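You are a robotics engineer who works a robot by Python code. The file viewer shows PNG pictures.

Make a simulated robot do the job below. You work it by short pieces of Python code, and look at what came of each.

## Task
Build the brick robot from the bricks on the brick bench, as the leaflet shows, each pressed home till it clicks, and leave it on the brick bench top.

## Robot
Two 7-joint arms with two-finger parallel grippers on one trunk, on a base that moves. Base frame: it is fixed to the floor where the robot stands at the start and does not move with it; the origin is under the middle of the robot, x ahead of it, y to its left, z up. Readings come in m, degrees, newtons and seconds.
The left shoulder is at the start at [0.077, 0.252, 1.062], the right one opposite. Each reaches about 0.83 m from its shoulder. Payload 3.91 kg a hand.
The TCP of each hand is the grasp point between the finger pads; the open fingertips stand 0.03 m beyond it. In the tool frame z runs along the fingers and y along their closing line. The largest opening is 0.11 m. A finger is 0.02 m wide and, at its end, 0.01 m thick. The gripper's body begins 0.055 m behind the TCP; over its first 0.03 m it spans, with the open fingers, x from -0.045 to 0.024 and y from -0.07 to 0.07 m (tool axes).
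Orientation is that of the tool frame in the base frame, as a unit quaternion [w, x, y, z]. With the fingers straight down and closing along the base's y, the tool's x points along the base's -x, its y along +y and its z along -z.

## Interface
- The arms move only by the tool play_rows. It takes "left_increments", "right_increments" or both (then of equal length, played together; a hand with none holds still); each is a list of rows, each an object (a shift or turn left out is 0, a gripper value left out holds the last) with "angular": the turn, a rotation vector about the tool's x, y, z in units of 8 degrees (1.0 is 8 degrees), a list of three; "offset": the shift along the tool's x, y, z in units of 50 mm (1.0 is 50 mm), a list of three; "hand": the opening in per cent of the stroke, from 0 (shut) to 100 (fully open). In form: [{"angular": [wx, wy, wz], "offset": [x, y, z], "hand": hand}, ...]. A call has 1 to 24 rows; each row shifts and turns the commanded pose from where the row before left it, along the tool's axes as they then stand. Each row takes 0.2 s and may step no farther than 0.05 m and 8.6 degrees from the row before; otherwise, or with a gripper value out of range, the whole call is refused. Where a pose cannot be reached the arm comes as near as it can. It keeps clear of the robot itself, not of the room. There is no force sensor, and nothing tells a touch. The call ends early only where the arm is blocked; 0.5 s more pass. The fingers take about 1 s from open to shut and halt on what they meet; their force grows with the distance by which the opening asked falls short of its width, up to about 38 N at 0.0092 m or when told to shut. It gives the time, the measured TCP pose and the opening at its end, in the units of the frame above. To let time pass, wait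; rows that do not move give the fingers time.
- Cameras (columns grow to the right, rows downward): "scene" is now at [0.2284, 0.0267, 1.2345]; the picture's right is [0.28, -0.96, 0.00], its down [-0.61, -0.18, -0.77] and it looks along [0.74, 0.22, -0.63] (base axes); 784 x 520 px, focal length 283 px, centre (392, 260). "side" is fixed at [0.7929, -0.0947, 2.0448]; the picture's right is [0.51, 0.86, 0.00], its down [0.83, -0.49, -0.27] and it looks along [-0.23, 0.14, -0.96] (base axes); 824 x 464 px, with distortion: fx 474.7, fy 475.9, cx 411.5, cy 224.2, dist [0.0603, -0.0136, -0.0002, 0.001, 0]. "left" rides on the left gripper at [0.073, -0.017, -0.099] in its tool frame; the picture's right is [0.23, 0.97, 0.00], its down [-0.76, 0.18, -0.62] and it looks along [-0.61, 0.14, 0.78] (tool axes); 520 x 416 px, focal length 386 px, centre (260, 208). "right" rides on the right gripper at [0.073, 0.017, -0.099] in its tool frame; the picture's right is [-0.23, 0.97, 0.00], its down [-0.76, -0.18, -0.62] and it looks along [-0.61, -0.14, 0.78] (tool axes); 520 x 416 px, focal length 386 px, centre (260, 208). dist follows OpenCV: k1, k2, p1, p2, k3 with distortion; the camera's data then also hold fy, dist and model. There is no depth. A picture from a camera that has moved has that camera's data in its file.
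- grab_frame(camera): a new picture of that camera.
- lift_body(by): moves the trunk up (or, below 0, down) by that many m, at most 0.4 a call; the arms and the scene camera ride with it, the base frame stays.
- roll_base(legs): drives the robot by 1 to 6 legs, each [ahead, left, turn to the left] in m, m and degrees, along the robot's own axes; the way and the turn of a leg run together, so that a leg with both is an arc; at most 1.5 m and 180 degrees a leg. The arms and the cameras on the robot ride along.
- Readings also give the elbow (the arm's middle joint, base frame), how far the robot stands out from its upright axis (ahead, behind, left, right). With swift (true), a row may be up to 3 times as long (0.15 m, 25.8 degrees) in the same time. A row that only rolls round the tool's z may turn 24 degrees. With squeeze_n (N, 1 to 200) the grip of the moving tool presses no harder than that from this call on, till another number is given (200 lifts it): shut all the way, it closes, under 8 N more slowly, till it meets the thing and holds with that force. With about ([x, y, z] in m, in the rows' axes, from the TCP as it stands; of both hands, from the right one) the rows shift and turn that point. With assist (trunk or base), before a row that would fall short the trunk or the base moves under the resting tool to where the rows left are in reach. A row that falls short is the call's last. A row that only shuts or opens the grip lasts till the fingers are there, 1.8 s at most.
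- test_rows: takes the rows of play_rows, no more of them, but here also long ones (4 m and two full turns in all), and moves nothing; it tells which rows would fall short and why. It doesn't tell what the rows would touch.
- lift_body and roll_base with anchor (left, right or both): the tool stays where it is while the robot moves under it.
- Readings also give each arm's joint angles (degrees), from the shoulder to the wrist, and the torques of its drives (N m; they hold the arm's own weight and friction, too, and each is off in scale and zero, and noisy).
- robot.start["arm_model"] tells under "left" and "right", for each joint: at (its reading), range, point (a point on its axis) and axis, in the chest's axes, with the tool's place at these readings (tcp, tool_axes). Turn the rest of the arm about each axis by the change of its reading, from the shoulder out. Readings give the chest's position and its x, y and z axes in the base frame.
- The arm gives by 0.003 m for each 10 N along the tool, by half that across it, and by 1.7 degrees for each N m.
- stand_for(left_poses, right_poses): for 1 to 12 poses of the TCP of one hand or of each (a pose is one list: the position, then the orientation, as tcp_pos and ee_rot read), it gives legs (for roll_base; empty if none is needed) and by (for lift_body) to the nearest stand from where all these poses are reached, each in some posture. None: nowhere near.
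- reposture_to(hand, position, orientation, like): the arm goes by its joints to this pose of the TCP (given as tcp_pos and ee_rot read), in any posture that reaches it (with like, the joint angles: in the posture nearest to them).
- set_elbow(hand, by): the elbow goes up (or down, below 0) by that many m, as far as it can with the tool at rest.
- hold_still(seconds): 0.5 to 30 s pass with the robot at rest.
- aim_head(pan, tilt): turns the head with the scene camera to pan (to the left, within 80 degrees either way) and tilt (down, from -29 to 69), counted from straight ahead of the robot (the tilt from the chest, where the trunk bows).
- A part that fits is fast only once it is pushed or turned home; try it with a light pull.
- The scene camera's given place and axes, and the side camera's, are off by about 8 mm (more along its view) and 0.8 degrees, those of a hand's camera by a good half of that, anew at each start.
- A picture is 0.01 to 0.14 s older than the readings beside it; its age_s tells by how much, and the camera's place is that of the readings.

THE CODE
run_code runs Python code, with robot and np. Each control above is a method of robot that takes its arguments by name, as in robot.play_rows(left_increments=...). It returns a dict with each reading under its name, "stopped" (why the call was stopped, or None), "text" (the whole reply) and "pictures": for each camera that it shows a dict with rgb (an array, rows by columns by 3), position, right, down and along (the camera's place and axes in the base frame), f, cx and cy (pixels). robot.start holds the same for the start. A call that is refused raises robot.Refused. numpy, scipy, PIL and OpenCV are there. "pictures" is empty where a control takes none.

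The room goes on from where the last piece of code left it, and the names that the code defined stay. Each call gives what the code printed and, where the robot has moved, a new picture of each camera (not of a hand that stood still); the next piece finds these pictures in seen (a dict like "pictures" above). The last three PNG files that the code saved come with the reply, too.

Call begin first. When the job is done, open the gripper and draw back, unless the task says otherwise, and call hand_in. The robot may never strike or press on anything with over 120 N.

Request:
begin()

```text
The code runs in /workdir/runs/start0.
time: 0.0
left_tcp_pos: [0.2192, 0.2935, 1.1126]
left_ee_rot: [0.001, -0.001, 1.0, -0.001]
left_opening: 0.1101
left_joint angles: [50.5, 117.4, 34.4, 138.8, -31.6, 98.8, -121.7]
left_joint torques: [2.21, 6.88, 2.71, -5.4, 0.0, 0.18, 0.12]
left_elbow: [0.049, 0.5392, 1.2296]
right_tcp_pos: [0.4388, -0.3456, 1.0408]
right_ee_rot: [0.0, 0.001, 1.0, 0.0]
right_opening: 0.1098
right_joint angles: [-4.5, 118.2, 54.6, 111.5, -64.0, 94.3, -136.8]
right_joint torques: [10.87, 8.65, 6.5, -3.55, -0.02, -0.05, -0.06]
right_elbow: [0.1985, -0.5344, 1.1941]
trunk travel left (down, up): [-0.325, 0.189]
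robot x, y, heading: [-0.0012, 0.0007, -0.0]
stands out: [0.491, 0.311, 0.616, 0.611]
chest position: [0.0604, 0.0011, 1.0725]
chest axes: [[0.8457, 0.0, -0.5337], [0.0, 1.0, 0.0], [0.5337, 0.0, 0.8457]]
head pan, tilt: [16.5, 39.4]
at 0 s; pictures: scene, right, left, side
```

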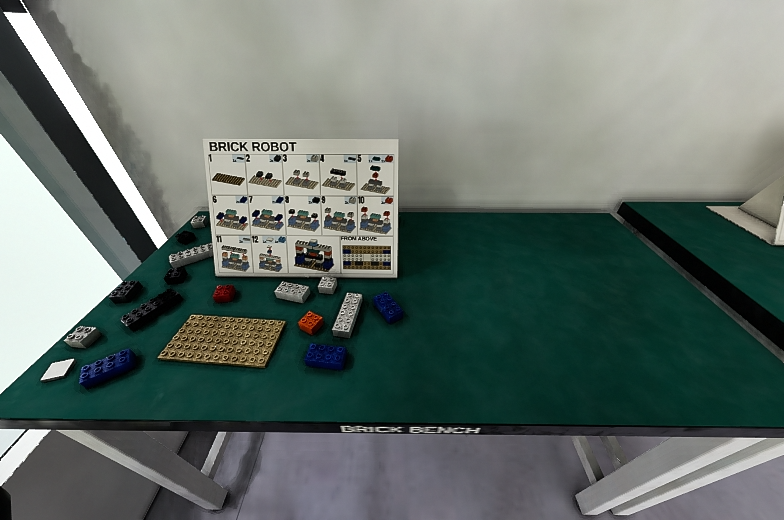

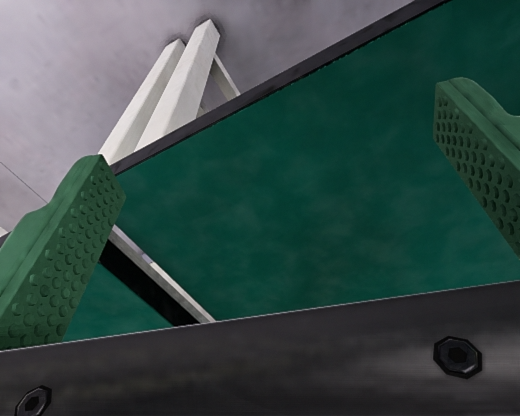

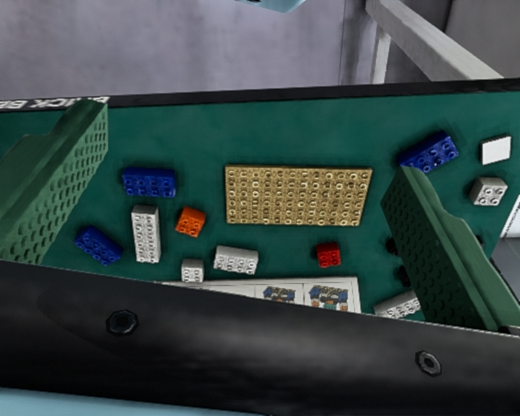

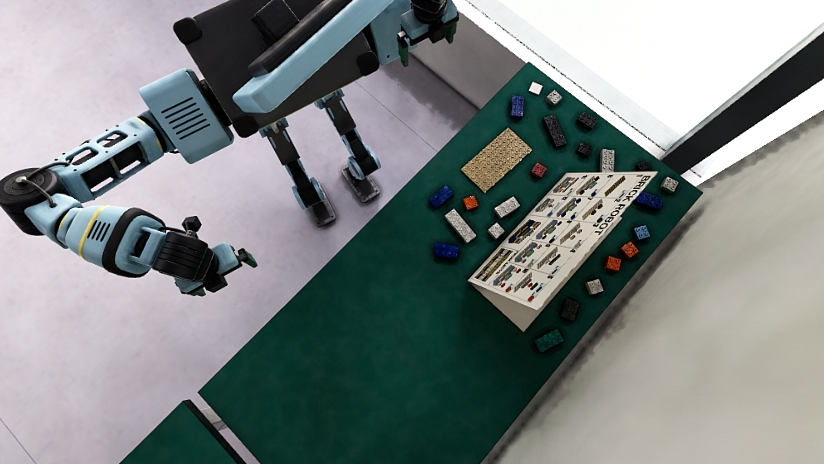

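```python
import cv2, json
from PIL import Image
s=robot.start
print(s.keys())
print(s['arm_model'])
for k,v in s['pictures'].items():
    print(k,{a:(b if a!='rgb' else b.shape) for a,b in v.items()})
im=s['pictures']['scene']['rgb']
Image.fromarray(im[130:290,195:410]).resize((1290,960),Image.LANCZOS).save('a.png')
im=s['pictures']['side']['rgb']
Image.fromarray(im[50:370,410:720]).resize((1240,1280),Image.LANCZOS).save('b.png')
```

```text
dict_keys(['stopped', 'text', 'time', 'left_tcp_pos', 'left_ee_rot', 'left_opening', 'left_joint angles', 'left_joint torques', 'left_elbow', 'right_tcp_pos', 'right_ee_rot', 'right_opening', 'right_joint angles', 'right_joint torques', 'right_elbow', 'trunk travel left (down, up)', 'robot x, y, heading', 'stands out', 'chest position', 'chest axes', 'head pan, tilt', 'pictures', 'arm_model'])
{'left': {'at': [50.49, 117.45, 34.44, 138.85, -31.64, 98.76, -121.73], 'range': [[-66.0, 170.0], [-23.0, 147.0], [-147.0, 147.0], [2.0, 144.0], [-164.0, 164.0], [-115.0, 115.0], [-172.0, 172.0]], 'point': [[0.02, 0.182, 0.0], [0.02, 0.252, 0.0], [-0.0155, 0.3406, 0.0293], [-0.0942, 0.5395, 0.1263], [-0.0629, 0.4686, 0.1937], [0.0119, 0.2932, 0.279], [0.0413, 0.2931, 0.2325]], 'axis': [[0.0, -1.0, 0.0], [0.6362, 0.0, 0.7715], [0.3557, -0.8874, -0.2933], [0.9245, 0.3802, -0.0293], [-0.3583, 0.8397, -0.408], [0.7186, 0.527, 0.4538], [-0.5346, 0.0012, 0.8451]], 'slides': [False, False, False, False, False, False, False], 'tcp': [0.1135, 0.293, 0.1184], 'tool_axes': [[-0.8451, -0.0013, -0.5346], [-0.0005, 1.0, -0.0017], [0.5346, -0.0012, -0.8451]]}, 'right': {'at': [-4.46, 118.18, 54.63, 111.48, -64.04, 94.32, -136.84], 'range': [[-66.0, 170.0], [-23.0, 147.0], [-147.0, 147.0], [2.0, 144.0], [-164.0, 164.0], [-115.0, 115.0], [-172.0, 172.0]], 'point':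 [[0.02, -0.182, 0.0], [0.02, -0.252, 0.0], [0.0237, -0.34, 0.047], [0.0512, -0.5338, 0.1769], [0.1158, -0.4872, 0.2419], [0.236, -0.3449, 0.3364], [0.2654, -0.3449, 0.2899]], 'axis': [[0.0, -1.0, 0.0], [-0.997, 0.0, 0.0778], [0.0367, -0.8814, 0.4709], [-0.7733, 0.2734, 0.5721], [0.5756, 0.6811, 0.4525], [-0.5776, 0.7303, -0.3647], [0.5339, 0.0, -0.8455]], 'slides': [False, False, False, False, False, False, False], 'tcp': [0.3374, -0.3449, 0.1757], 'tool_axes': [[-0.8455, 0.0013, -0.5339], [0.0011, 1.0, 0.0007], [0.5339, 0.0, -0.8455]]}}
scene {'position': array([0.2284, 0.0267, 1.2345]), 'right': array([ 0.2845, -0.9587,  0.    ]), 'down': array([-0.608 , -0.1804, -0.7732]), 'along': array([ 0.7412,  0.22  , -0.6342]), 'f': 282.7, 'cx': 392.0, 'cy': 260.0, 'age_s': 0.024, 'rgb': (520, 784, 3)}
right {'position': array([ 0.366 , -0.3269,  1.1402]), 'right': array([ 2.288e-01,  9.734e-01, -2.000e-04]), 'down': array([ 0.7609, -0.1787,  0.6238]), 'along': array([ 0.6073, -0.1429, -0.7816]), 'f': 385.5, 'cx': 260.0, 'cy': 208.0, 'age_s': 0.039, 'rgb': (416, 520, 3)}
left {'position': array([0.1459, 0.2758, 1.2119]), 'right': array([-0.2278,  0.9738, -0.0018]), 'down': array([0.7607, 0.1791, 0.6239]), 'along': array([ 0.6079,  0.1407, -0.7815]), 'f': 385.5, 'cx': 260.0, 'cy': 208.0, 'age_s': 0.043, 'rgb': (416, 520, 3)}
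side {'position': array([ 0.7929, -0.0947,  2.0448]), 'right': array([0.5077, 0.8616, 0.    ]), 'down': array([ 0.8297, -0.4889, -0.2695]), 'along': array([-0.2322,  0.1368, -0.963 ]), 'f': 474.7, 'cx': 411.5, 'cy': 224.2, 'fy': 475.9, 'dist': array([ 0.0603, -0.0136, -0.0002,  0.001 ,  0.    ]), 'model': 'radial', 'age_s': 0.094, 'rgb': (464, 824, 3)}
at 0 s; pictures: a.png, b.png
```

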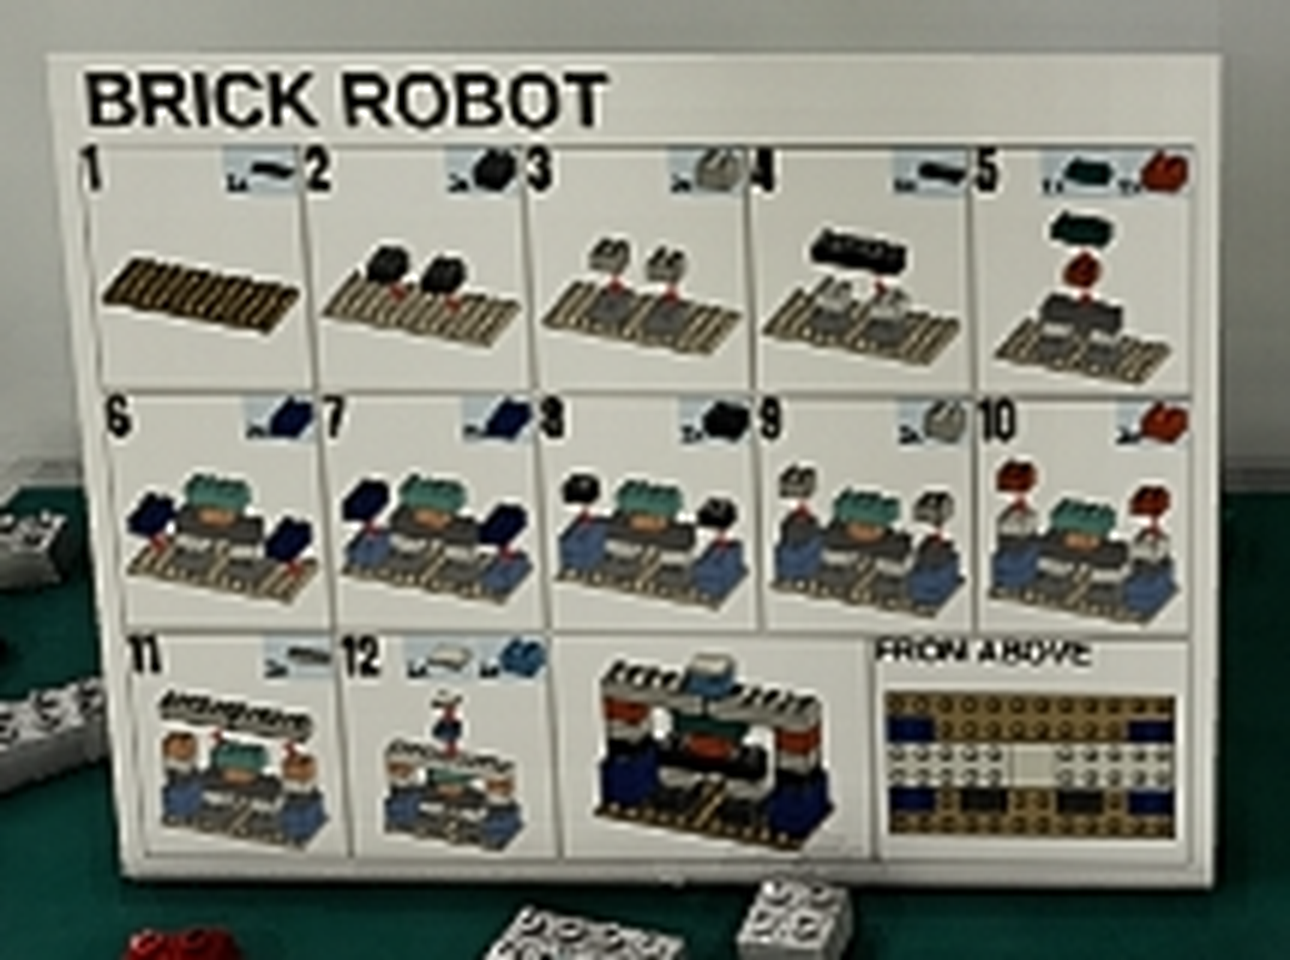

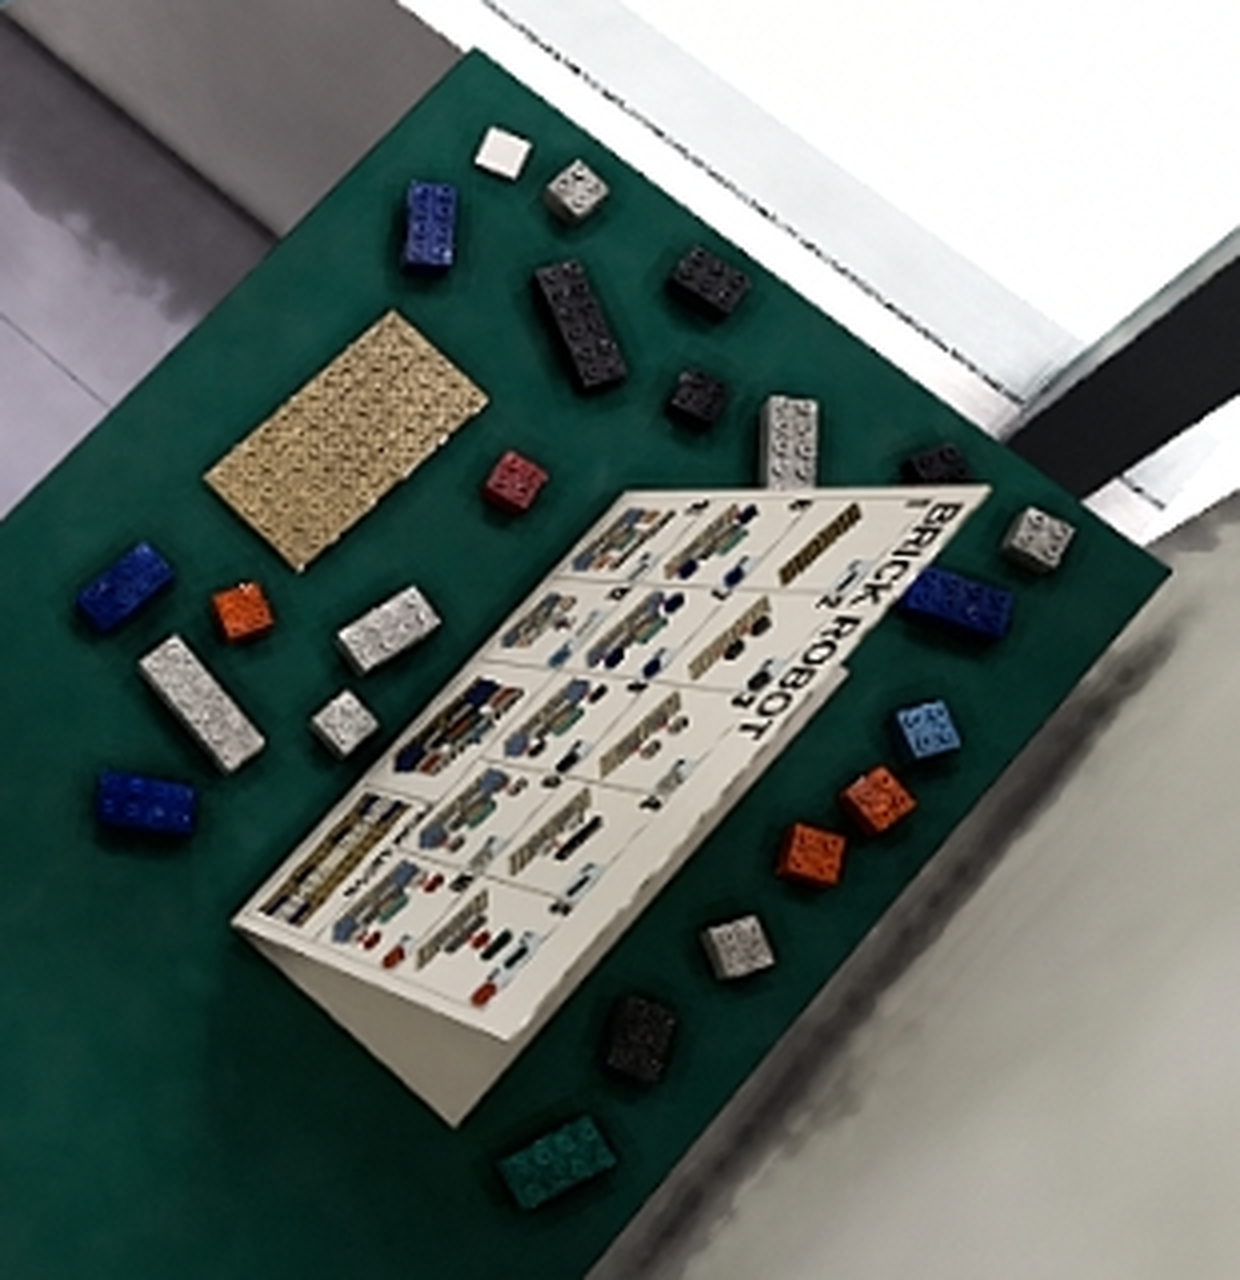

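```python
from scipy.spatial.transform import Rotation as Rot
import time
np.set_printoptions(precision=4,suppress=True,linewidth=160)
def ray(p,u,v):
    if 'dist' in p:
        K=np.array([[p['f'],0,p['cx']],[0,p['fy'],p['cy']],[0,0,1]])
        x,y=cv2.undistortPoints(np.array([[[u,v]]],float),K,np.array(p['dist']))[0,0]
    else:
        x=(u-p['cx'])/p['f'];y=(v-p['cy'])/p['f']
    d=p['along']+x*p['right']+y*p['down']
    return np.array(p['position']),d/np.linalg.norm(d)
def onz(p,u,v,z):
    o,d=ray(p,u,v); return o+d*(z-o[2])/d[2]
def tri(obs):
    A=np.zeros((3,3));b=np.zeros(3);R=[]
    for p,u,v in obs:
        o,d=ray(p,u,v);M=np.eye(3)-np.outer(d,d);A+=M;b+=M@o;R.append((o,M))
    X=np.linalg.solve(A,b)
    return X,[round(float(np.linalg.norm(M@(X-o))),4) for o,M in R]
def proj(p,X):
    X=np.atleast_2d(X)-p['position']
    x=X@p['right']/(X@p['along']);y=X@p['down']/(X@p['along'])
    if 'dist' in p:
        k1,k2,p1,p2,k3=p['dist'];r2=x*x+y*y;c=1+k1*r2+k2*r2**2+k3*r2**3
        x,y=x*c+2*p1*x*y+p2*(r2+2*x*x),y*c+p1*(r2+2*y*y)+2*p2*x*y
        return np.stack([x*p['f']+p['cx'],y*p['fy']+p['cy']],-1)
    return np.stack([x*p['f']+p['cx'],y*p['f']+p['cy']],-1)
P=s['pictures']
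def sd(x,y): return (P['side'],410+x/4,50+y/4)
print('plate',tri([(P['scene'],158,358),(P['left'],372,169),sd(395,311)]))
print('plate',tri([(P['scene'],266,366),(P['left'],225,165),sd(205,478)]))
print('plate',tri([(P['scene'],286,320),(P['left'],227,224),sd(300,572)]))
print('plate',tri([(P['scene'],190,314),(P['left'],358,226),sd(489,402)]))
print('leaf TL',tri([(P['scene'],203,139),sd(990,486)]))
print('leaf TR',tri([(P['scene'],399,139),sd(508,1042)]))
print('leaf BL',tri([(P['scene'],215,276),sd(622,492)]))
print('leaf BR',tri([(P['scene'],397,277),sd(232,922)]))
print('bench back R',tri([(P['scene'],612,213),(P['side'],470,463)]))
for n,(x,y) in dict(c1=(475,47),c2=(1173,572),backleaf=(457,1128),b2=(848,672),b3=(585,1279)).items():
    print(n,onz(*sd(x,y),0.80))
print(onz(P['side'],198,392,.8))
```

```text
plate (array([0.3771, 0.4789, 0.793 ]), [0.011, 0.002, 0.0097])
plate (array([0.4173, 0.2944, 0.7888]), [0.011, 0.0027, 0.009])
plate (array([0.5115, 0.3141, 0.7923]), [0.0119, 0.0024, 0.0098])
plate (array([0.4697, 0.4978, 0.7961]), [0.0144, 0.0026, 0.0122])
leaf TL (array([0.7199, 0.5844, 1.0486]), [0.008, 0.008])
leaf TR (array([0.8413, 0.1846, 1.0486]), [0.0083, 0.0083])
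leaf BL (array([0.5752, 0.541 , 0.7923]), [0.0111, 0.0111])
leaf BR (array([0.6982, 0.1447, 0.7829]), [0.0092, 0.0092])
bench back R (array([ 0.9845, -0.1981,  0.9122]), [0.1165, 0.1165])
c1 [0.2384 0.6367 0.8   ]
c2 [0.8191 0.8086 0.8   ]
backleaf [0.8832 0.185  0.8   ]
b2 [0.7663 0.5805 0.8   ]
b3 [0.9977 0.2016 0.8   ]
[ 0.5936 -0.5827  0.8   ]
at 0 s; pictures: none, as the robot has not moved
```

```python
TH=np.radians(16.5)
Ab=np.array([np.cos(TH),np.sin(TH),0]);Bb=np.array([-np.sin(TH),np.cos(TH),0]);Zb=np.array([0,0,1.])
RB=np.stack([Ab,Bb,Zb],1)   # bench->base
def tob(X): return np.asarray(X)@RB
def frb(X): return np.asarray(X)@RB.T
for uv in [(412,52),(445,80),(478,109)]:
    print(tob(onz(P['side'],*uv,0)))
r=robot.aim_head(pan=75,tilt=40)
print(r['text'])
g=robot.grab_frame(camera='scene'); print(g.keys())
```

```text
[-0.2555  0.7478  0.    ]
[-0.0326  0.7439  0.    ]
[0.1868 0.7354 0.    ]
time: 1.7
left_tcp_pos: [0.2192, 0.2935, 1.1126]
left_ee_rot: [0.001, -0.001, 1.0, -0.001]
left_opening: 0.1101
left_joint angles: [50.5, 117.5, 34.4, 138.8, -31.6, 98.8, -121.7]
left_joint torques: [2.25, 6.76, 2.86, -5.29, -0.01, 0.16, 0.11]
left_elbow: [0.049, 0.5392, 1.2296]
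right_tcp_pos: [0.4388, -0.3456, 1.0408]
right_ee_rot: [0.0, 0.001, 1.0, 0.0]
right_opening: 0.1098
right_joint angles: [-4.5, 118.2, 54.6, 111.5, -64.0, 94.3, -136.8]
right_joint torques: [10.77, 8.62, 6.57, -3.32, 0.0, -0.04, -0.06]
right_elbow: [0.1985, -0.5344, 1.1941]
trunk travel left (down, up): [-0.325, 0.189]
robot x, y, heading: [-0.0012, 0.0007, -0.0]
stands out: [0.491, 0.311, 0.616, 0.611]
chest position: [0.0604, 0.0011, 1.0725]
chest axes: [[0.8457, 0.0, -0.5336], [0.0, 1.0, 0.0], [0.5336, 0.0, 0.8457]]
head pan, tilt: [75.1, 39.9]
dict_keys(['stopped', 'text', 'taken', 'pictures'])
at 2 s; pictures: scene, side
```

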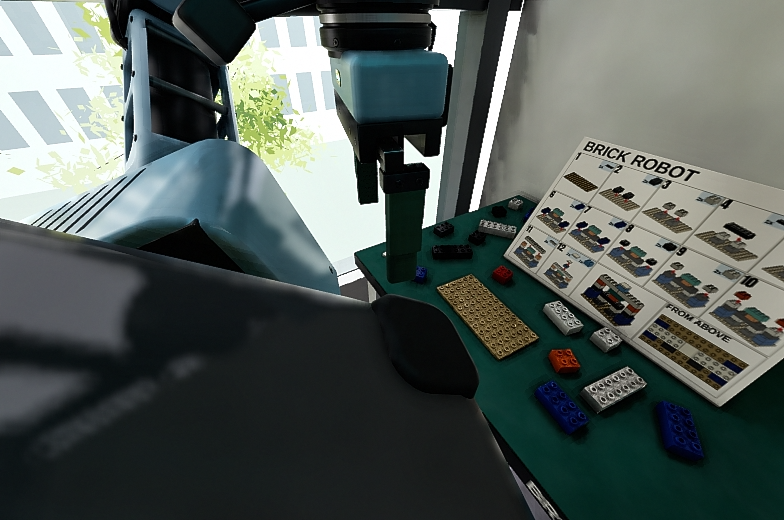

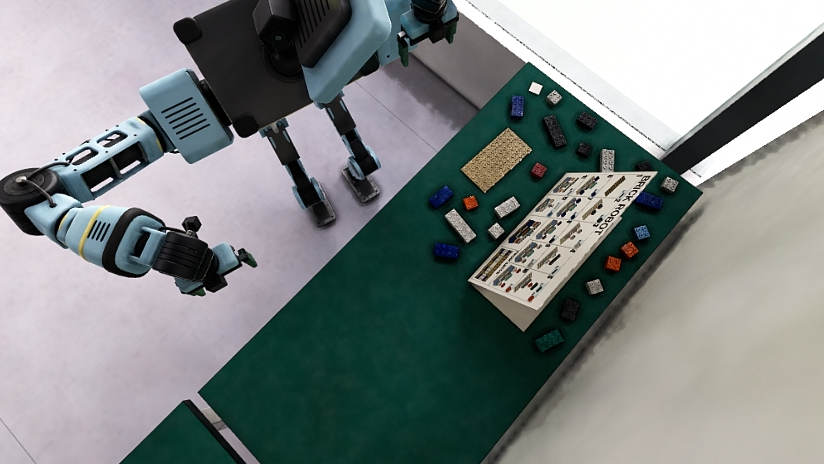

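```python
def q2R(q): return Rot.from_quat([q[1],q[2],q[3],q[0]]).as_matrix()
def R2q(R):
    q=Rot.from_matrix(R).as_quat(); return [float(q[3]),float(q[0]),float(q[1]),float(q[2])]
last={}
def upd(r):
    for k,v in r.items():
        if k not in('pictures',): last[k]=v
    return r
upd(r)
def pose(h): return np.array(last[h+'_tcp_pos'],float),q2R(last[h+'_ee_rot'])
def fk(h,q=None,st=None):
    st=st or last
    m=s['arm_model'][h]; q=np.array(st[h+'_joint angles'] if q is None else q,float)
    R=np.eye(3);t=np.zeros(3);pts=[]
    for i in range(7):
        p=np.array(m['point'][i]);a=np.array(m['axis'][i]);a=a/np.linalg.norm(a)
        pts.append(R@p+t)
        Ri=Rot.from_rotvec(a*np.radians(q[i]-m['at'][i])).as_matrix()
        t=R@(p-Ri@p)+t;R=R@Ri
    pts.append(R@np.array(m['tcp'])+t)
    C=np.array(st['chest axes']).T;c=np.array(st['chest position'])
    return np.array(pts)@C.T+c, C@R@np.array(m['tool_axes']).T
print(fk('left'));print(pose('left'))
def mkrows(p0,R0,p1,R1,step=0.03,astep=6.0,hand=None):
    rv=Rot.from_matrix(R0.T@R1).as_rotvec()
    n=int(max(1,np.ceil(np.linalg.norm(p1-p0)/step-1e-6),np.ceil(np.degrees(np.linalg.norm(rv))/astep-1e-6)))
    rows=[];R=R0.copy();dR=Rot.from_rotvec(rv/n).as_matrix()
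    for i in range(n):
        row={'offset':(R.T@((p1-p0)/n)/0.05).tolist(),'angular':(np.degrees(rv/n)/8).tolist()}
        if hand is not None: row['hand']=hand
        rows.append(row);R=R@dR
    return rows
def show(h=None):
    for k in ([h] if h else ['left','right']):
        p,R=pose(k);print(k,'tcp(b)',tob(p),'z',tob(R[:,2]).round(3),'x',tob(R[:,0]).round(3),'open',last[k+'_opening'],'q',last[k+'_joint angles'],'elb',tob(last[k+'_elbow']).round(3))
    print('chest',tob(last['chest position']),'t',last['time'],'stopped',last['stopped'])
r=upd(robot.aim_head(pan=15,tilt=45))
r=upd(robot.roll_base(legs=[[0,0,16.5]]))
print(r['text']);show()
```

```text
(array([[0.0773, 0.1831, 1.0618],
       [0.0773, 0.2531, 1.0618],
       [0.0629, 0.3417, 1.1056],
       [0.048 , 0.5405, 1.2298],
       [0.1105, 0.4696, 1.2701],
       [0.2195, 0.2943, 1.3023],
       [0.2195, 0.2942, 1.2473],
       [0.2195, 0.2942, 1.1123]]), array([[-1.    , -0.0028,  0.0001],
       [-0.0027,  1.    , -0.0009],
       [-0.0001, -0.0009, -1.    ]]))
(array([0.2192, 0.2935, 1.1126]), array([[-1.   , -0.002,  0.002],
       [-0.002,  1.   , -0.002],
       [-0.002, -0.002, -1.   ]]))
time: 4.8
left_tcp_pos: [0.1261, 0.3422, 1.1121]
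left_ee_rot: [0.001, -0.144, 0.99, -0.001]
left_opening: 0.1101
left_joint angles: [50.5, 117.4, 34.4, 138.9, -31.6, 98.8, -121.7]
left_joint torques: [1.78, 7.4, 2.8, -5.54, 0.04, 0.15, 0.09]
left_elbow: [-0.11, 0.5306, 1.2309]
right_tcp_pos: [0.5193, -0.2054, 1.0407]
right_ee_rot: [0.0, -0.143, 0.99, 0.0]
right_opening: 0.1098
right_joint angles: [-4.5, 118.2, 54.6, 111.5, -64.0, 94.3, -136.8]
right_joint torques: [11.36, 8.1, 6.64, -3.2, -0.03, -0.12, -0.07]
right_elbow: [0.3407, -0.4534, 1.1925]
trunk travel left (down, up): [-0.325, 0.189]
robot x, y, heading: [-0.0013, 0.0006, 16.7]
stands out: [0.492, 0.311, 0.615, 0.611]
chest position: [0.0569, 0.0179, 1.0718]
chest axes: [[0.8106, 0.2411, -0.5337], [-0.285, 0.9585, 0.0001], [0.5116, 0.152, 0.8457]]
head pan, tilt: [15.1, 45.1]
left tcp(b) [0.2181 0.2923 1.1121] z [ 0.002 -0.002 -1.   ] x [-1.    -0.001 -0.002] open 0.1101 q [50.5, 117.4, 34.4, 138.9, -31.6, 98.8, -121.7] elb [0.045 0.54  1.231]
right tcp(b) [ 0.4396 -0.3444  1.0407] z [ 0.  0. -1.] x [-1.     0.001  0.   ] open 0.1098 q [-4.5, 118.2, 54.6, 111.5, -64.0, 94.3, -136.8] elb [ 0.198 -0.531  1.192]
chest [0.0596 0.001  1.0718] t 4.8 stopped None
at 5 s; pictures: scene, right, left, side
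```

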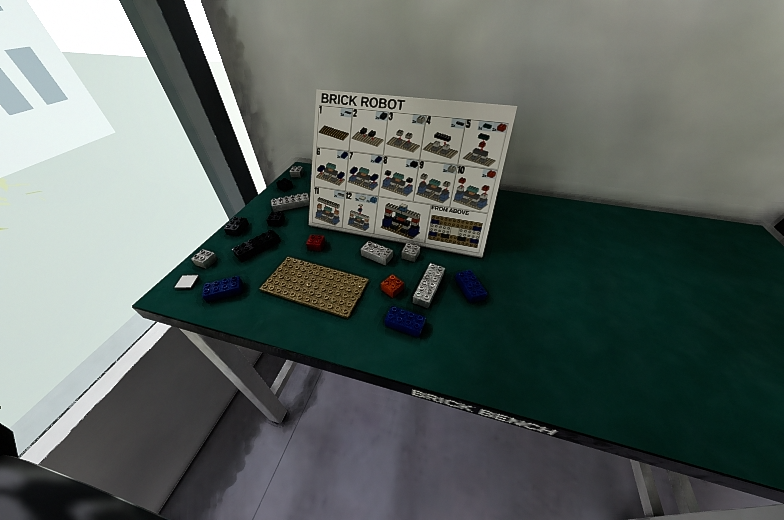

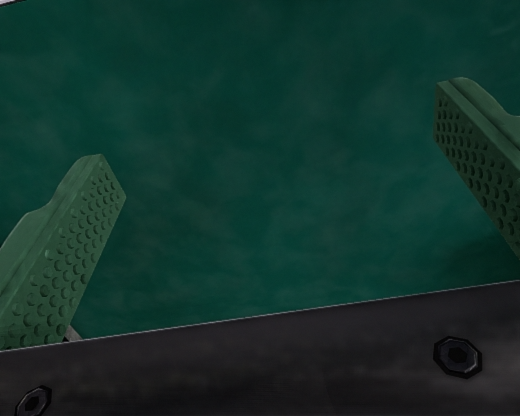

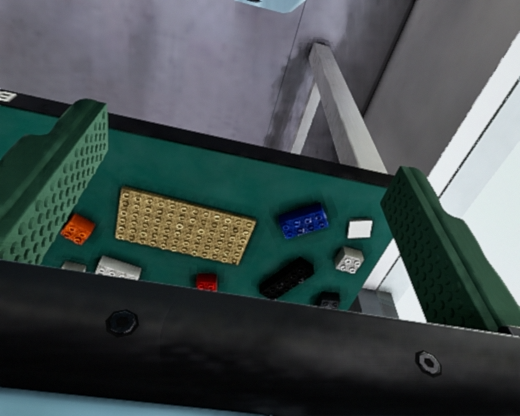

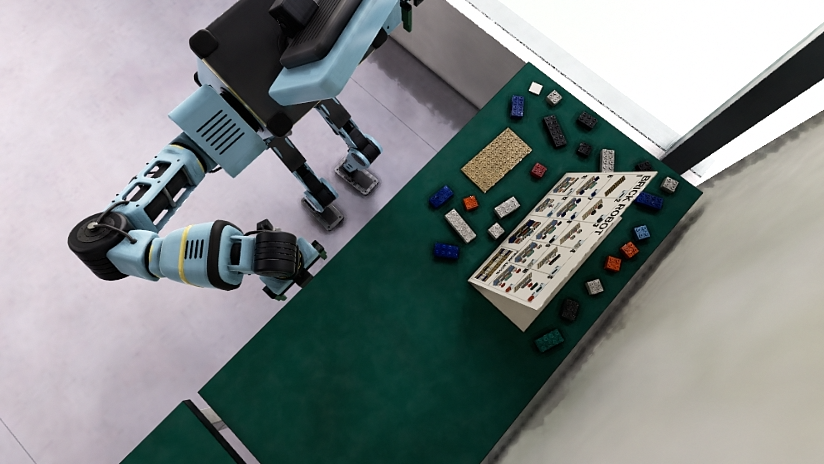

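```python
def Rb(yaw=0,tilt=0,roll=0):
    # tool orientation in base frame; yaw about z from bench frame (0: tool x = -a), tilt: fingers lean away from camera side
    R0=np.array([[-1,0,0],[0,1,0],[0,0,-1.]])
    return RB@Rot.from_euler('z',yaw,degrees=True).as_matrix()@Rot.from_euler('y',-tilt,degrees=True).as_matrix()@Rot.from_euler('x',roll,degrees=True).as_matrix()@R0
def play(h,rows,**kw):
    r=None
    for i in range(0,len(rows),24):
        r=upd(robot.play_rows(**{h+'_increments':rows[i:i+24]},**kw))
        if r['stopped']: print('STOPPED',r['stopped']);break
    return r
def test(h,pb,R,frm=None):
    p0,R0=frm or pose(h)
    rows=mkrows(p0,R0,frb(pb),R,step=0.1,astep=20)
    return robot.test_rows(**{h+'_increments':rows})
def move(h,pb,R=None,step=0.03,astep=6,hand=None,**kw):
    p0,R0=pose(h)
    if R is None:R=R0
    return play(h,mkrows(p0,R0,frb(pb),R,step,astep,hand),**kw)
print(tob(Rb(0,33)[:,2]),tob(Rb(0,33)[:,0]))
t=test('left',[0.70,0.25,1.02],Rb(0,33));print(t)
```

```text
[ 0.5446  0.     -0.8387] [-0.8387 -0.     -0.5446]
{'stopped': None, 'text': 'every row is in reach', 'every row is in reach': '', 'pictures': {}}
at 5 s; pictures: scene, side
```

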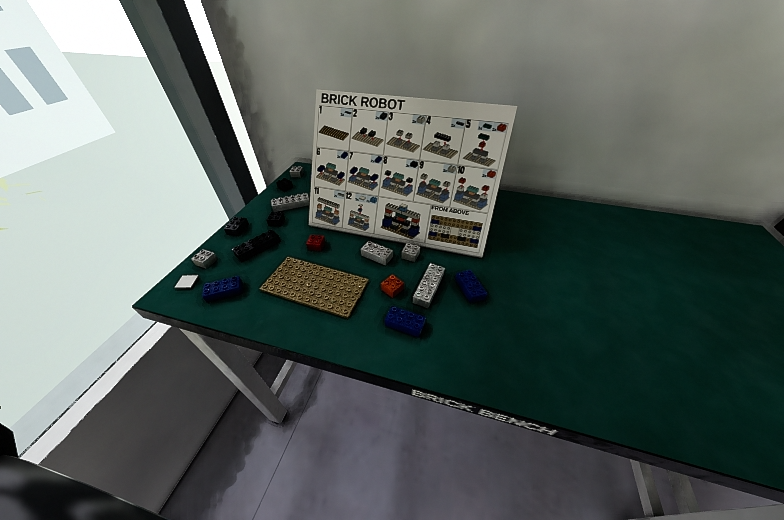

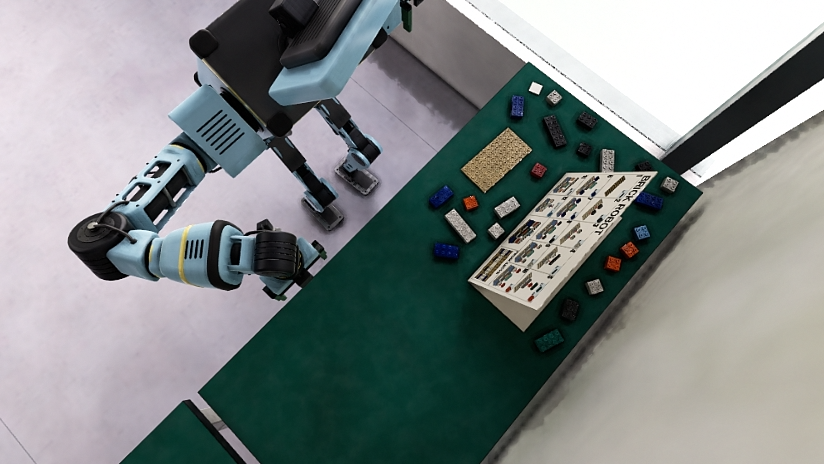

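```python
r=move('left',[0.45,0.25,1.05],Rb(0,20));show('left')
r=move('left',[0.70,0.25,1.02],Rb(0,33));show('left')
print(r['pictures'].keys())
```

```text
left tcp(b) [0.452  0.2509 1.0509] z [ 0.341  0.003 -0.94 ] x [-0.94  -0.003 -0.341] open 0.1101 q [12.9, 135.7, 37.6, 124.4, -66.2, 63.1, -122.1] elb [0.182 0.473 1.292]
chest [0.0593 0.0011 1.0719] t 7.2 stopped None
left tcp(b) [0.6985 0.2487 1.0201] z [ 0.541 -0.002 -0.841] x [-0.841  0.003 -0.541] open 0.1101 q [-27.7, 146.2, 61.0, 78.9, -85.9, 59.6, -135.6] elb [0.335 0.416 1.194]
chest [0.0596 0.001  1.0718] t 9.5 stopped None
dict_keys([])
at 9 s; pictures: scene, left, side
```

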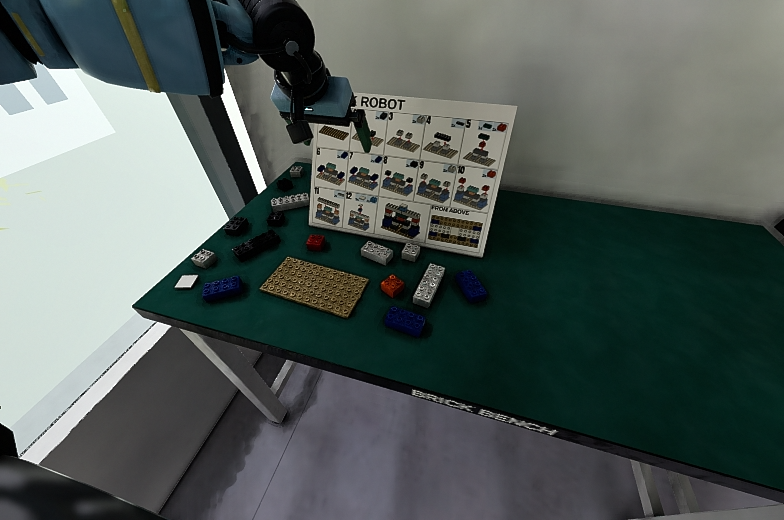

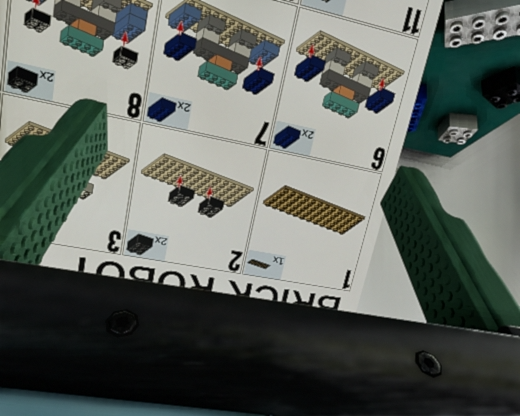

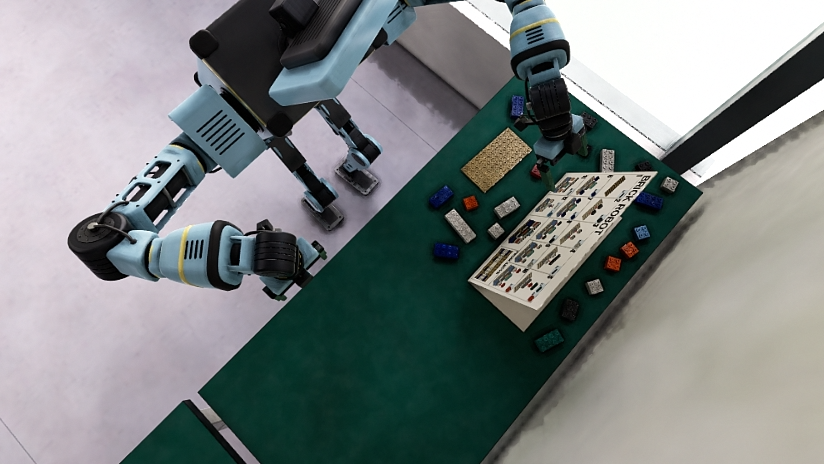

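```python
def grab(c): 
    p=robot.grab_frame(camera=c)['pictures'][c]; 
    if c in('left','right'):
        p['tcp']=pose(c)
    return p
def rectify(p,o,ex,ey,w,h,res):
    # o: top-left corner (base), ex right, ey down; w,h in m; res px/m
    W,H=int(w*res),int(h*res)
    gx,gy=np.meshgrid((np.arange(W)+.5)/res,(np.arange(H)+.5)/res)
    X=o+gx.reshape(-1,1)*ex+gy.reshape(-1,1)*ey
    uv=proj(p,X).astype(np.float32).reshape(H,W,2)
    return cv2.remap(p['rgb'],uv[...,0],uv[...,1],cv2.INTER_CUBIC)
L0=np.array([0.708,0,0.79]);Lu=np.array([0.5,0,0.866]);Ln=np.array([-0.866,0,0.5])
leafpics=[]
for su,bs in [(0.19,[0.22,0.10,-0.01]),(0.12,[-0.01,0.10,0.22]),(0.06,[0.22,0.10,-0.01])]:
    for b in bs:
        pb=L0+Lu*su+Ln*0.085;pb[1]=b
        r=move('left',pb,Rb(0,33))
        if r['stopped']: break
        leafpics.append((su,b,grab('left')))
    show('left')
def leafview(i,res=3600):
    su,b,p=leafpics[i]
    o=L0+Lu*(su+0.075);o[1]=b+0.14
    return rectify(p,frb(o),-Bb,-frb(Lu),0.22,0.125,res)
Image.fromarray(np.vstack([leafview(i) for i in (0,1,2)])).save('a.png')
Image.fromarray(np.vstack([leafview(i) for i in (5,4,3)])).save('b.png')
Image.fromarray(np.vstack([leafview(i) for i in (6,7,8)])).save('c.png')
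```

```text
left tcp(b) [0.7183 0.2321 1.0066] z [ 0.55   0.001 -0.835] x [-0.835  0.003 -0.55 ] open 0.1101 q [-47.3, 146.7, 90.5, 74.2, -105.5, 73.4, -137.2] elb [0.365 0.409 1.117]
chest [0.0596 0.0011 1.0722] t 12.2 stopped None
left tcp(b) [0.6927 0.2168 0.9361] z [ 0.543 -0.001 -0.84 ] x [-0.84  -0.001 -0.543] open 0.1101 q [-48.7, 143.7, 84.7, 84.5, -108.7, 68.8, -127.5] elb [0.363 0.424 1.088]
chest [ 0.062  -0.001   1.0624] t 14.5 stopped None
left tcp(b) [0.6643 0.1678 0.8819] z [ 0.543 -0.001 -0.84 ] x [-0.84   0.001 -0.543] open 0.1101 q [-58.8, 146.7, 88.2, 90.8, -119.9, 70.8, -117.1] elb [0.37  0.413 1.056]
chest [0.0605 0.0005 1.0712] t 16.7 stopped None
at 17 s; pictures: scene, left, side, a.png, b.png, c.png
```

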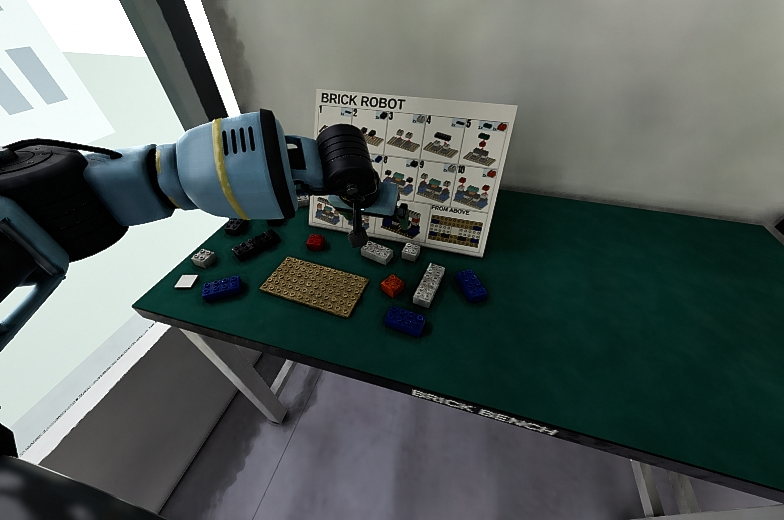

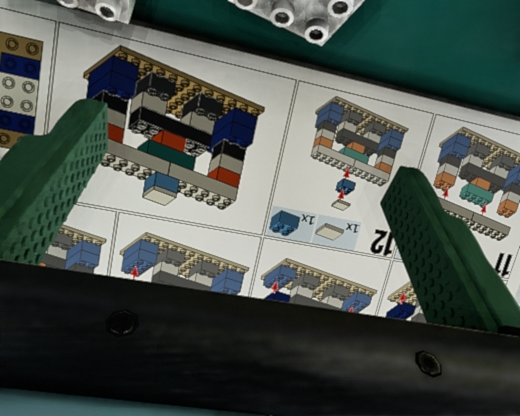

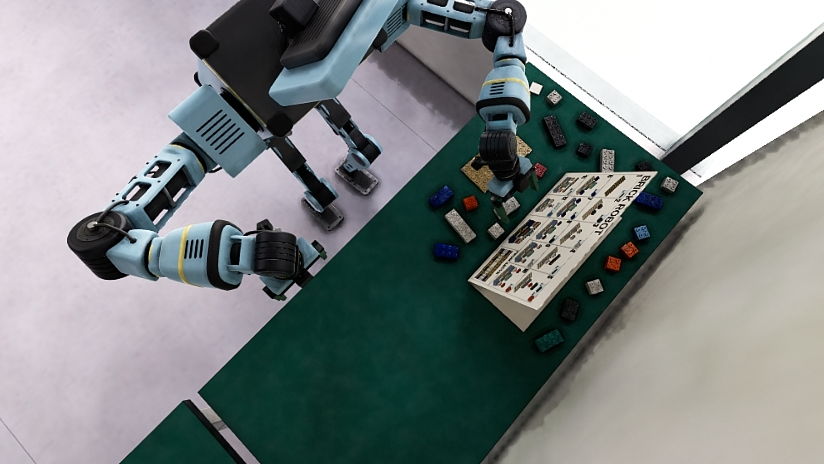

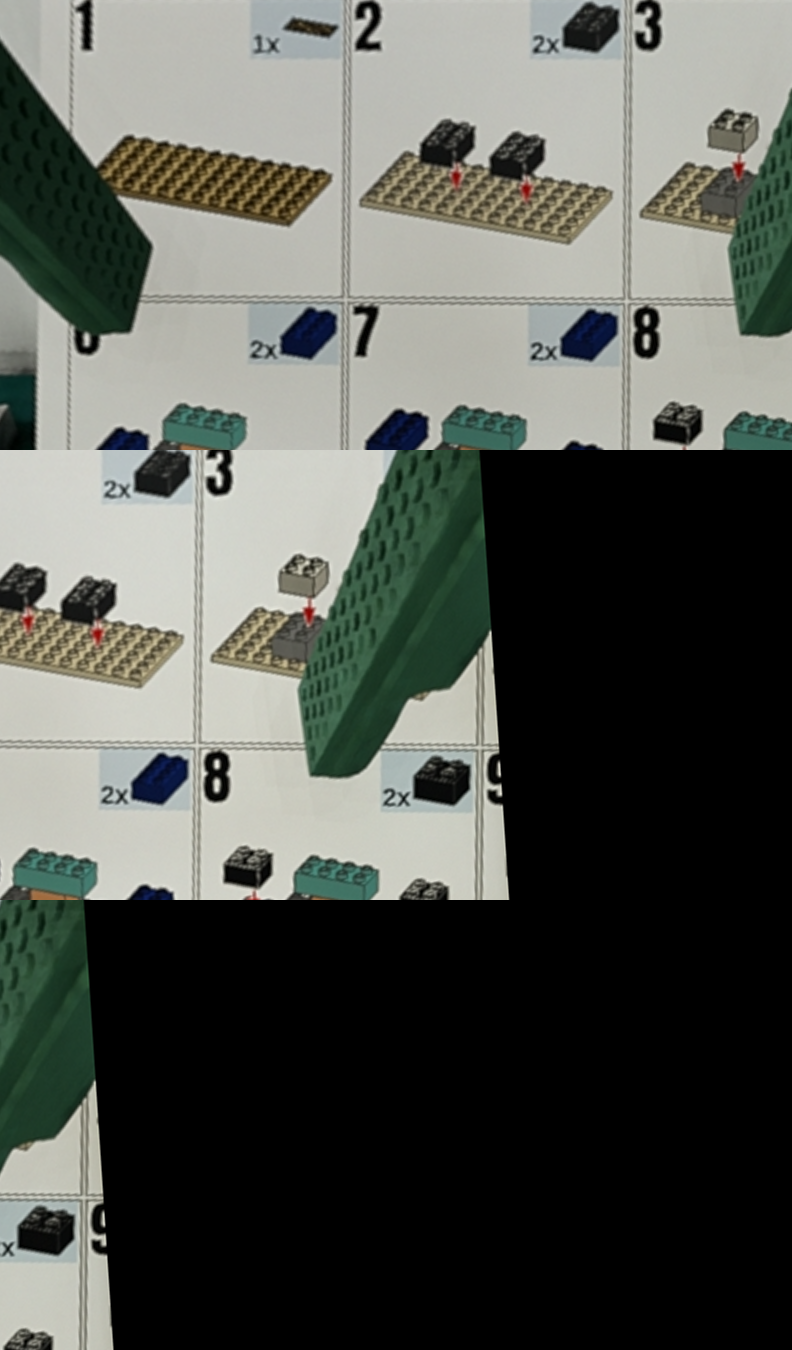

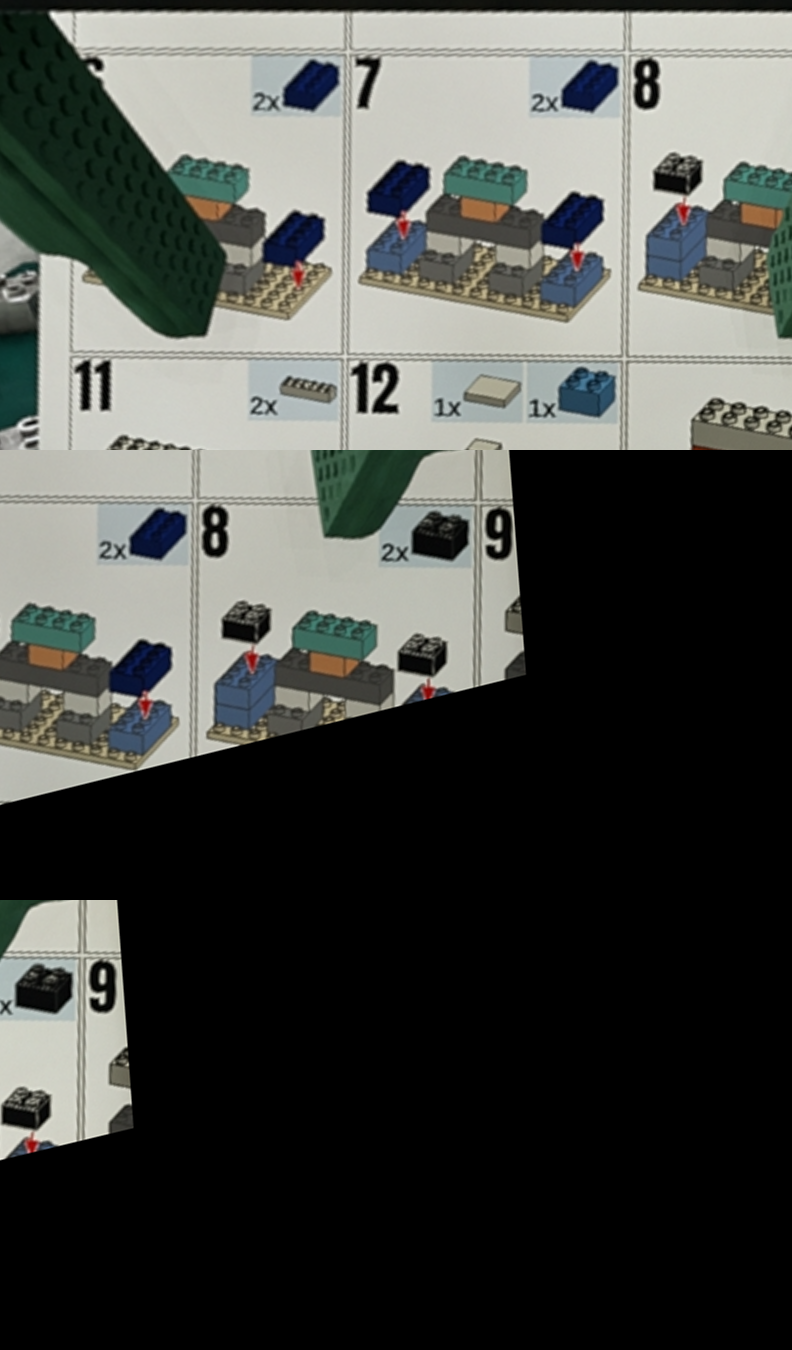

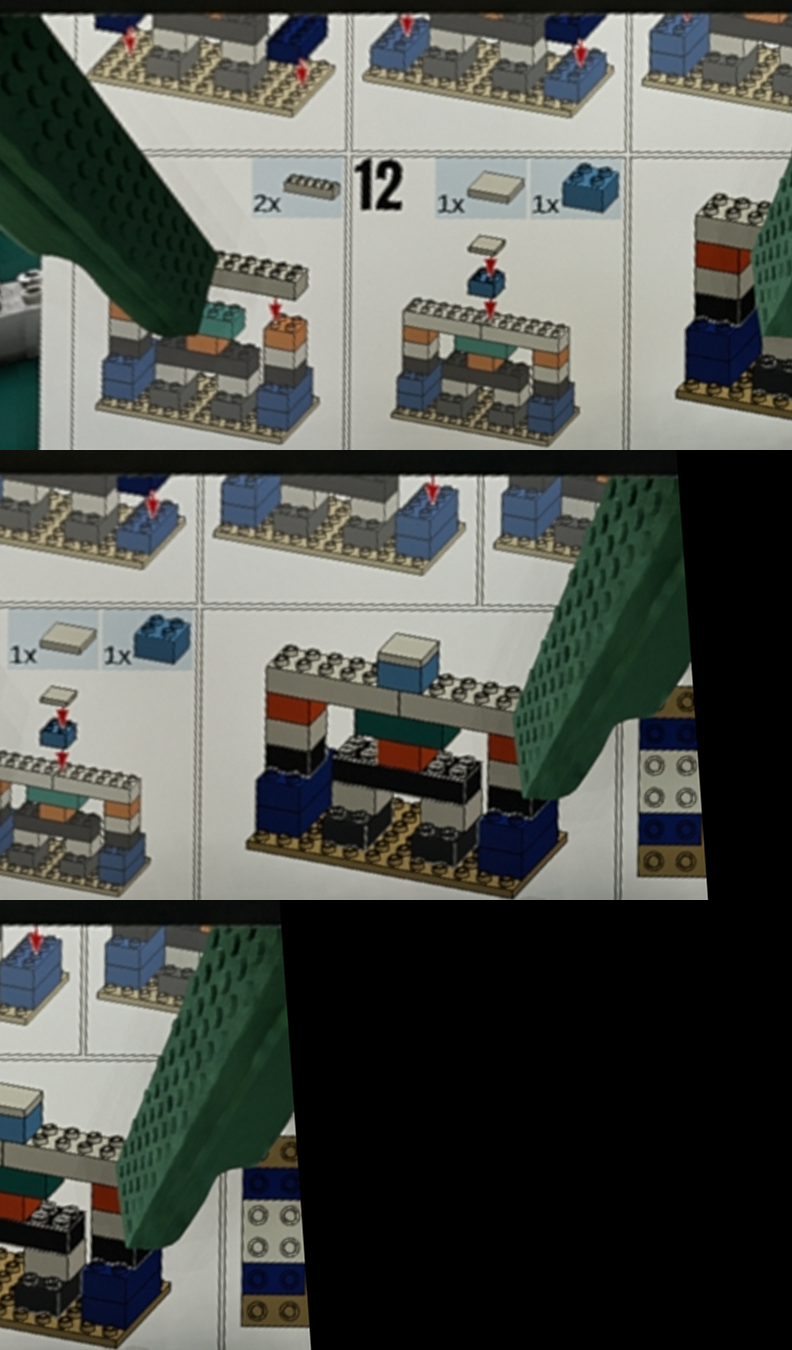

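```python
print(r['text'][:600])
def move(h,pb,R=None,step=0.03,astep=6,hand=None,tol=0.006,**kw):
    p0,R0=pose(h)
    if R is None:R=R0
    r=play(h,mkrows(p0,R0,frb(pb),R,step,astep,hand),**kw)
    p1,R1=pose(h);e=np.linalg.norm(p1-frb(pb));ea=np.degrees(Rot.from_matrix(R1.T@R).magnitude())
    if r['stopped'] or e>tol or ea>2:
        print('MOVE SHORT',e,ea,r['text'][:400]); raise RuntimeError('short')
    return r
r=move('left',[0.55,0.25,1.0],Rb(0,20));show('left')
from scipy.optimize import least_squares
def fkc(h,q):
    m=s['arm_model'][h]
    R=np.eye(3);t=np.zeros(3);pts=[]
    for i in range(7):
        p=np.array(m['point'][i]);a=np.array(m['axis'][i]);a=a/np.linalg.norm(a)
        pts.append(R@p+t)
        th=np.radians(q[i]-m['at'][i]);K=np.array([[0,-a[2],a[1]],[a[2],0,-a[0]],[-a[1],a[0],0]])
        Ri=np.eye(3)+np.sin(th)*K+(1-np.cos(th))*K@K
        t=R@(p-Ri@p)+t;R=R@Ri
    pts.append(R@np.array(m['tcp'])+t)
    return np.array(pts),R@np.array(m['tool_axes']).T
def ik(h,pb,R,q0,chest=None,w=0.002):
    C,c=chest or (np.array(last['chest axes']).T,np.array(last['chest position']))
    pc=C.T@(frb(pb)-c);Rc=C.T@R
    rg=np.array(s['arm_model'][h]['range']);mid=rg.mean(1);half=(rg[:,1]-rg[:,0])/2
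    def f(q):
        pts,Rq=fkc(h,q)
        return np.r_[(pts[-1]-pc)*10,Rot.from_matrix(Rq@Rc.T).as_rotvec()*2,w*5*((q-mid)/half)**3]
    o=least_squares(f,np.clip(q0,rg[:,0]+1,rg[:,1]-1),bounds=(rg[:,0],rg[:,1]),x_scale=50,max_nfev=80)
    pts,_=fkc(h,o.x)
    return o.x,np.linalg.norm(o.fun[:6]),np.min(half-abs(o.x-mid)),tob(pts@C.T+c)
print(fkc('left',np.zeros(7)));print(fkc('right',np.zeros(7)))
rng=np.random.default_rng(0)
def iks(h,pb,R,n=12,chest=None):
    rg=np.array(s['arm_model'][h]['range']);out=[]
    for i in range(n):
        q,e,m,pts=ik(h,pb,R,rng.uniform(rg[:,0],rg[:,1]),chest)
        if e<0.01 and not any(np.abs(q-o[0]).max()<15 for o in out): out.append((q,e,m,pts))
    for q,e,m,pts in sorted(out,key=lambda o:-o[2]): print('  ',q.round(0),'margin',round(m),'elbow',pts[3].round(2))
    return out
for yaw in (90,-90,0):
    print(yaw);iks('left',[0.54,0.25,0.85],Rb(yaw))
```

```text
time: 16.7
left_tcp_pos: [0.5893, 0.3496, 0.8819]
left_ee_rot: [0.28, -0.137, 0.949, 0.04]
left_opening: 0.1101
left_joint angles: [-58.8, 146.7, 88.2, 90.8, -119.9, 70.8, -117.1]
left_joint torques: [19.06, -1.13, 7.4, 0.61, -0.4, -0.19, 0.12]
left_elbow: [0.2377, 0.5014, 1.0557]
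left hand out of reach, approached as far as the arm can: row 1 (row 1: joint 2 at its end (1 is at the shoulder); short by 0.03 m and 0.0 degrees)
right_tcp_pos: [0.519, -0.2052, 1.0408]
right_ee_rot: [0.0, -0.143, 0.99, 0.0]
right_opening: 0.1098
right_joint angles: [-3.8, 118.4, 53.9, 111.4, -63.8, 94.1, -137.0]
r
left tcp(b) [0.5497 0.2483 1.0023] z [ 0.343  0.004 -0.939] x [-0.939  0.001 -0.343] open 0.1101 q [-39.5, 129.5, 87.7, 108.2, -92.5, 87.0, -122.3] elb [0.302 0.489 1.134]
chest [ 0.0606 -0.0002  1.071 ] t 18.6 stopped None
(array([[ 0.02  ,  0.182 ,  0.    ],
       [ 0.02  ,  0.252 ,  0.    ],
       [ 0.02  ,  0.252 , -0.0998],
       [ 0.05  ,  0.252 , -0.3328],
       [ 0.0201,  0.252 , -0.431 ],
       [ 0.02  ,  0.252 , -0.6399],
       [ 0.02  ,  0.252 , -0.6949],
       [ 0.02  ,  0.2521, -0.83  ]]), array([[-1.    , -0.    , -0.0001],
       [-0.    ,  1.    ,  0.    ],
       [ 0.0001,  0.0001, -1.    ]]))
(array([[ 0.02  , -0.182 ,  0.    ],
       [ 0.02  , -0.252 ,  0.    ],
       [ 0.02  , -0.252 , -0.0998],
       [ 0.05  , -0.2521, -0.3328],
       [ 0.02  , -0.2521, -0.4312],
       [ 0.02  , -0.2521, -0.64  ],
       [ 0.0199, -0.2521, -0.6951],
       [ 0.0198, -0.2521, -0.8301]]), array([[-1.    , -0.    , -0.0002],
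       [-0.    ,  1.    , -0.0001],
       [ 0.0002, -0.0001, -1.    ]]))
90
   [121.  47. -92.  99.  89. -88. 142.] margin 27 elbow [0.33 0.47 1.05]
   [118.  47. -88.  99. -93.  90. -38.] margin 25 elbow [0.33 0.47 1.04]
   [-38. 138.  59.  99. 102. -71. 140.] margin 9 elbow [0.33 0.46 1.13]
   [-38. 138.  58.  99. -77.  71. -40.] margin 9 elbow [0.33 0.46 1.14]
-90
   [123.  47. -94.  99. -90.  86. 142.] margin 29 elbow [0.33 0.47 1.06]
   [121.  47. -92.  99.  89. -87. -38.] margin 28 elbow [0.33 0.47 1.05]
   [-39. 137.  60.  99. 102. -72. -39.] margin 10 elbow [0.33 0.46 1.13]
   [-37. 138.  57.  99. -77.  70. 140.] margin 9 elbow [0.33 0.45 1.14]
0
   [117.  46. -86.  99.  86. -91.  52.] margin 24 elbow [0.33 0.47 1.04]
   [-39. 137.  60.  99. 102. -72.  51.] margin 10 elbow [0.33 0.46 1.13]
at 19 s; pictures: scene, left, side
```

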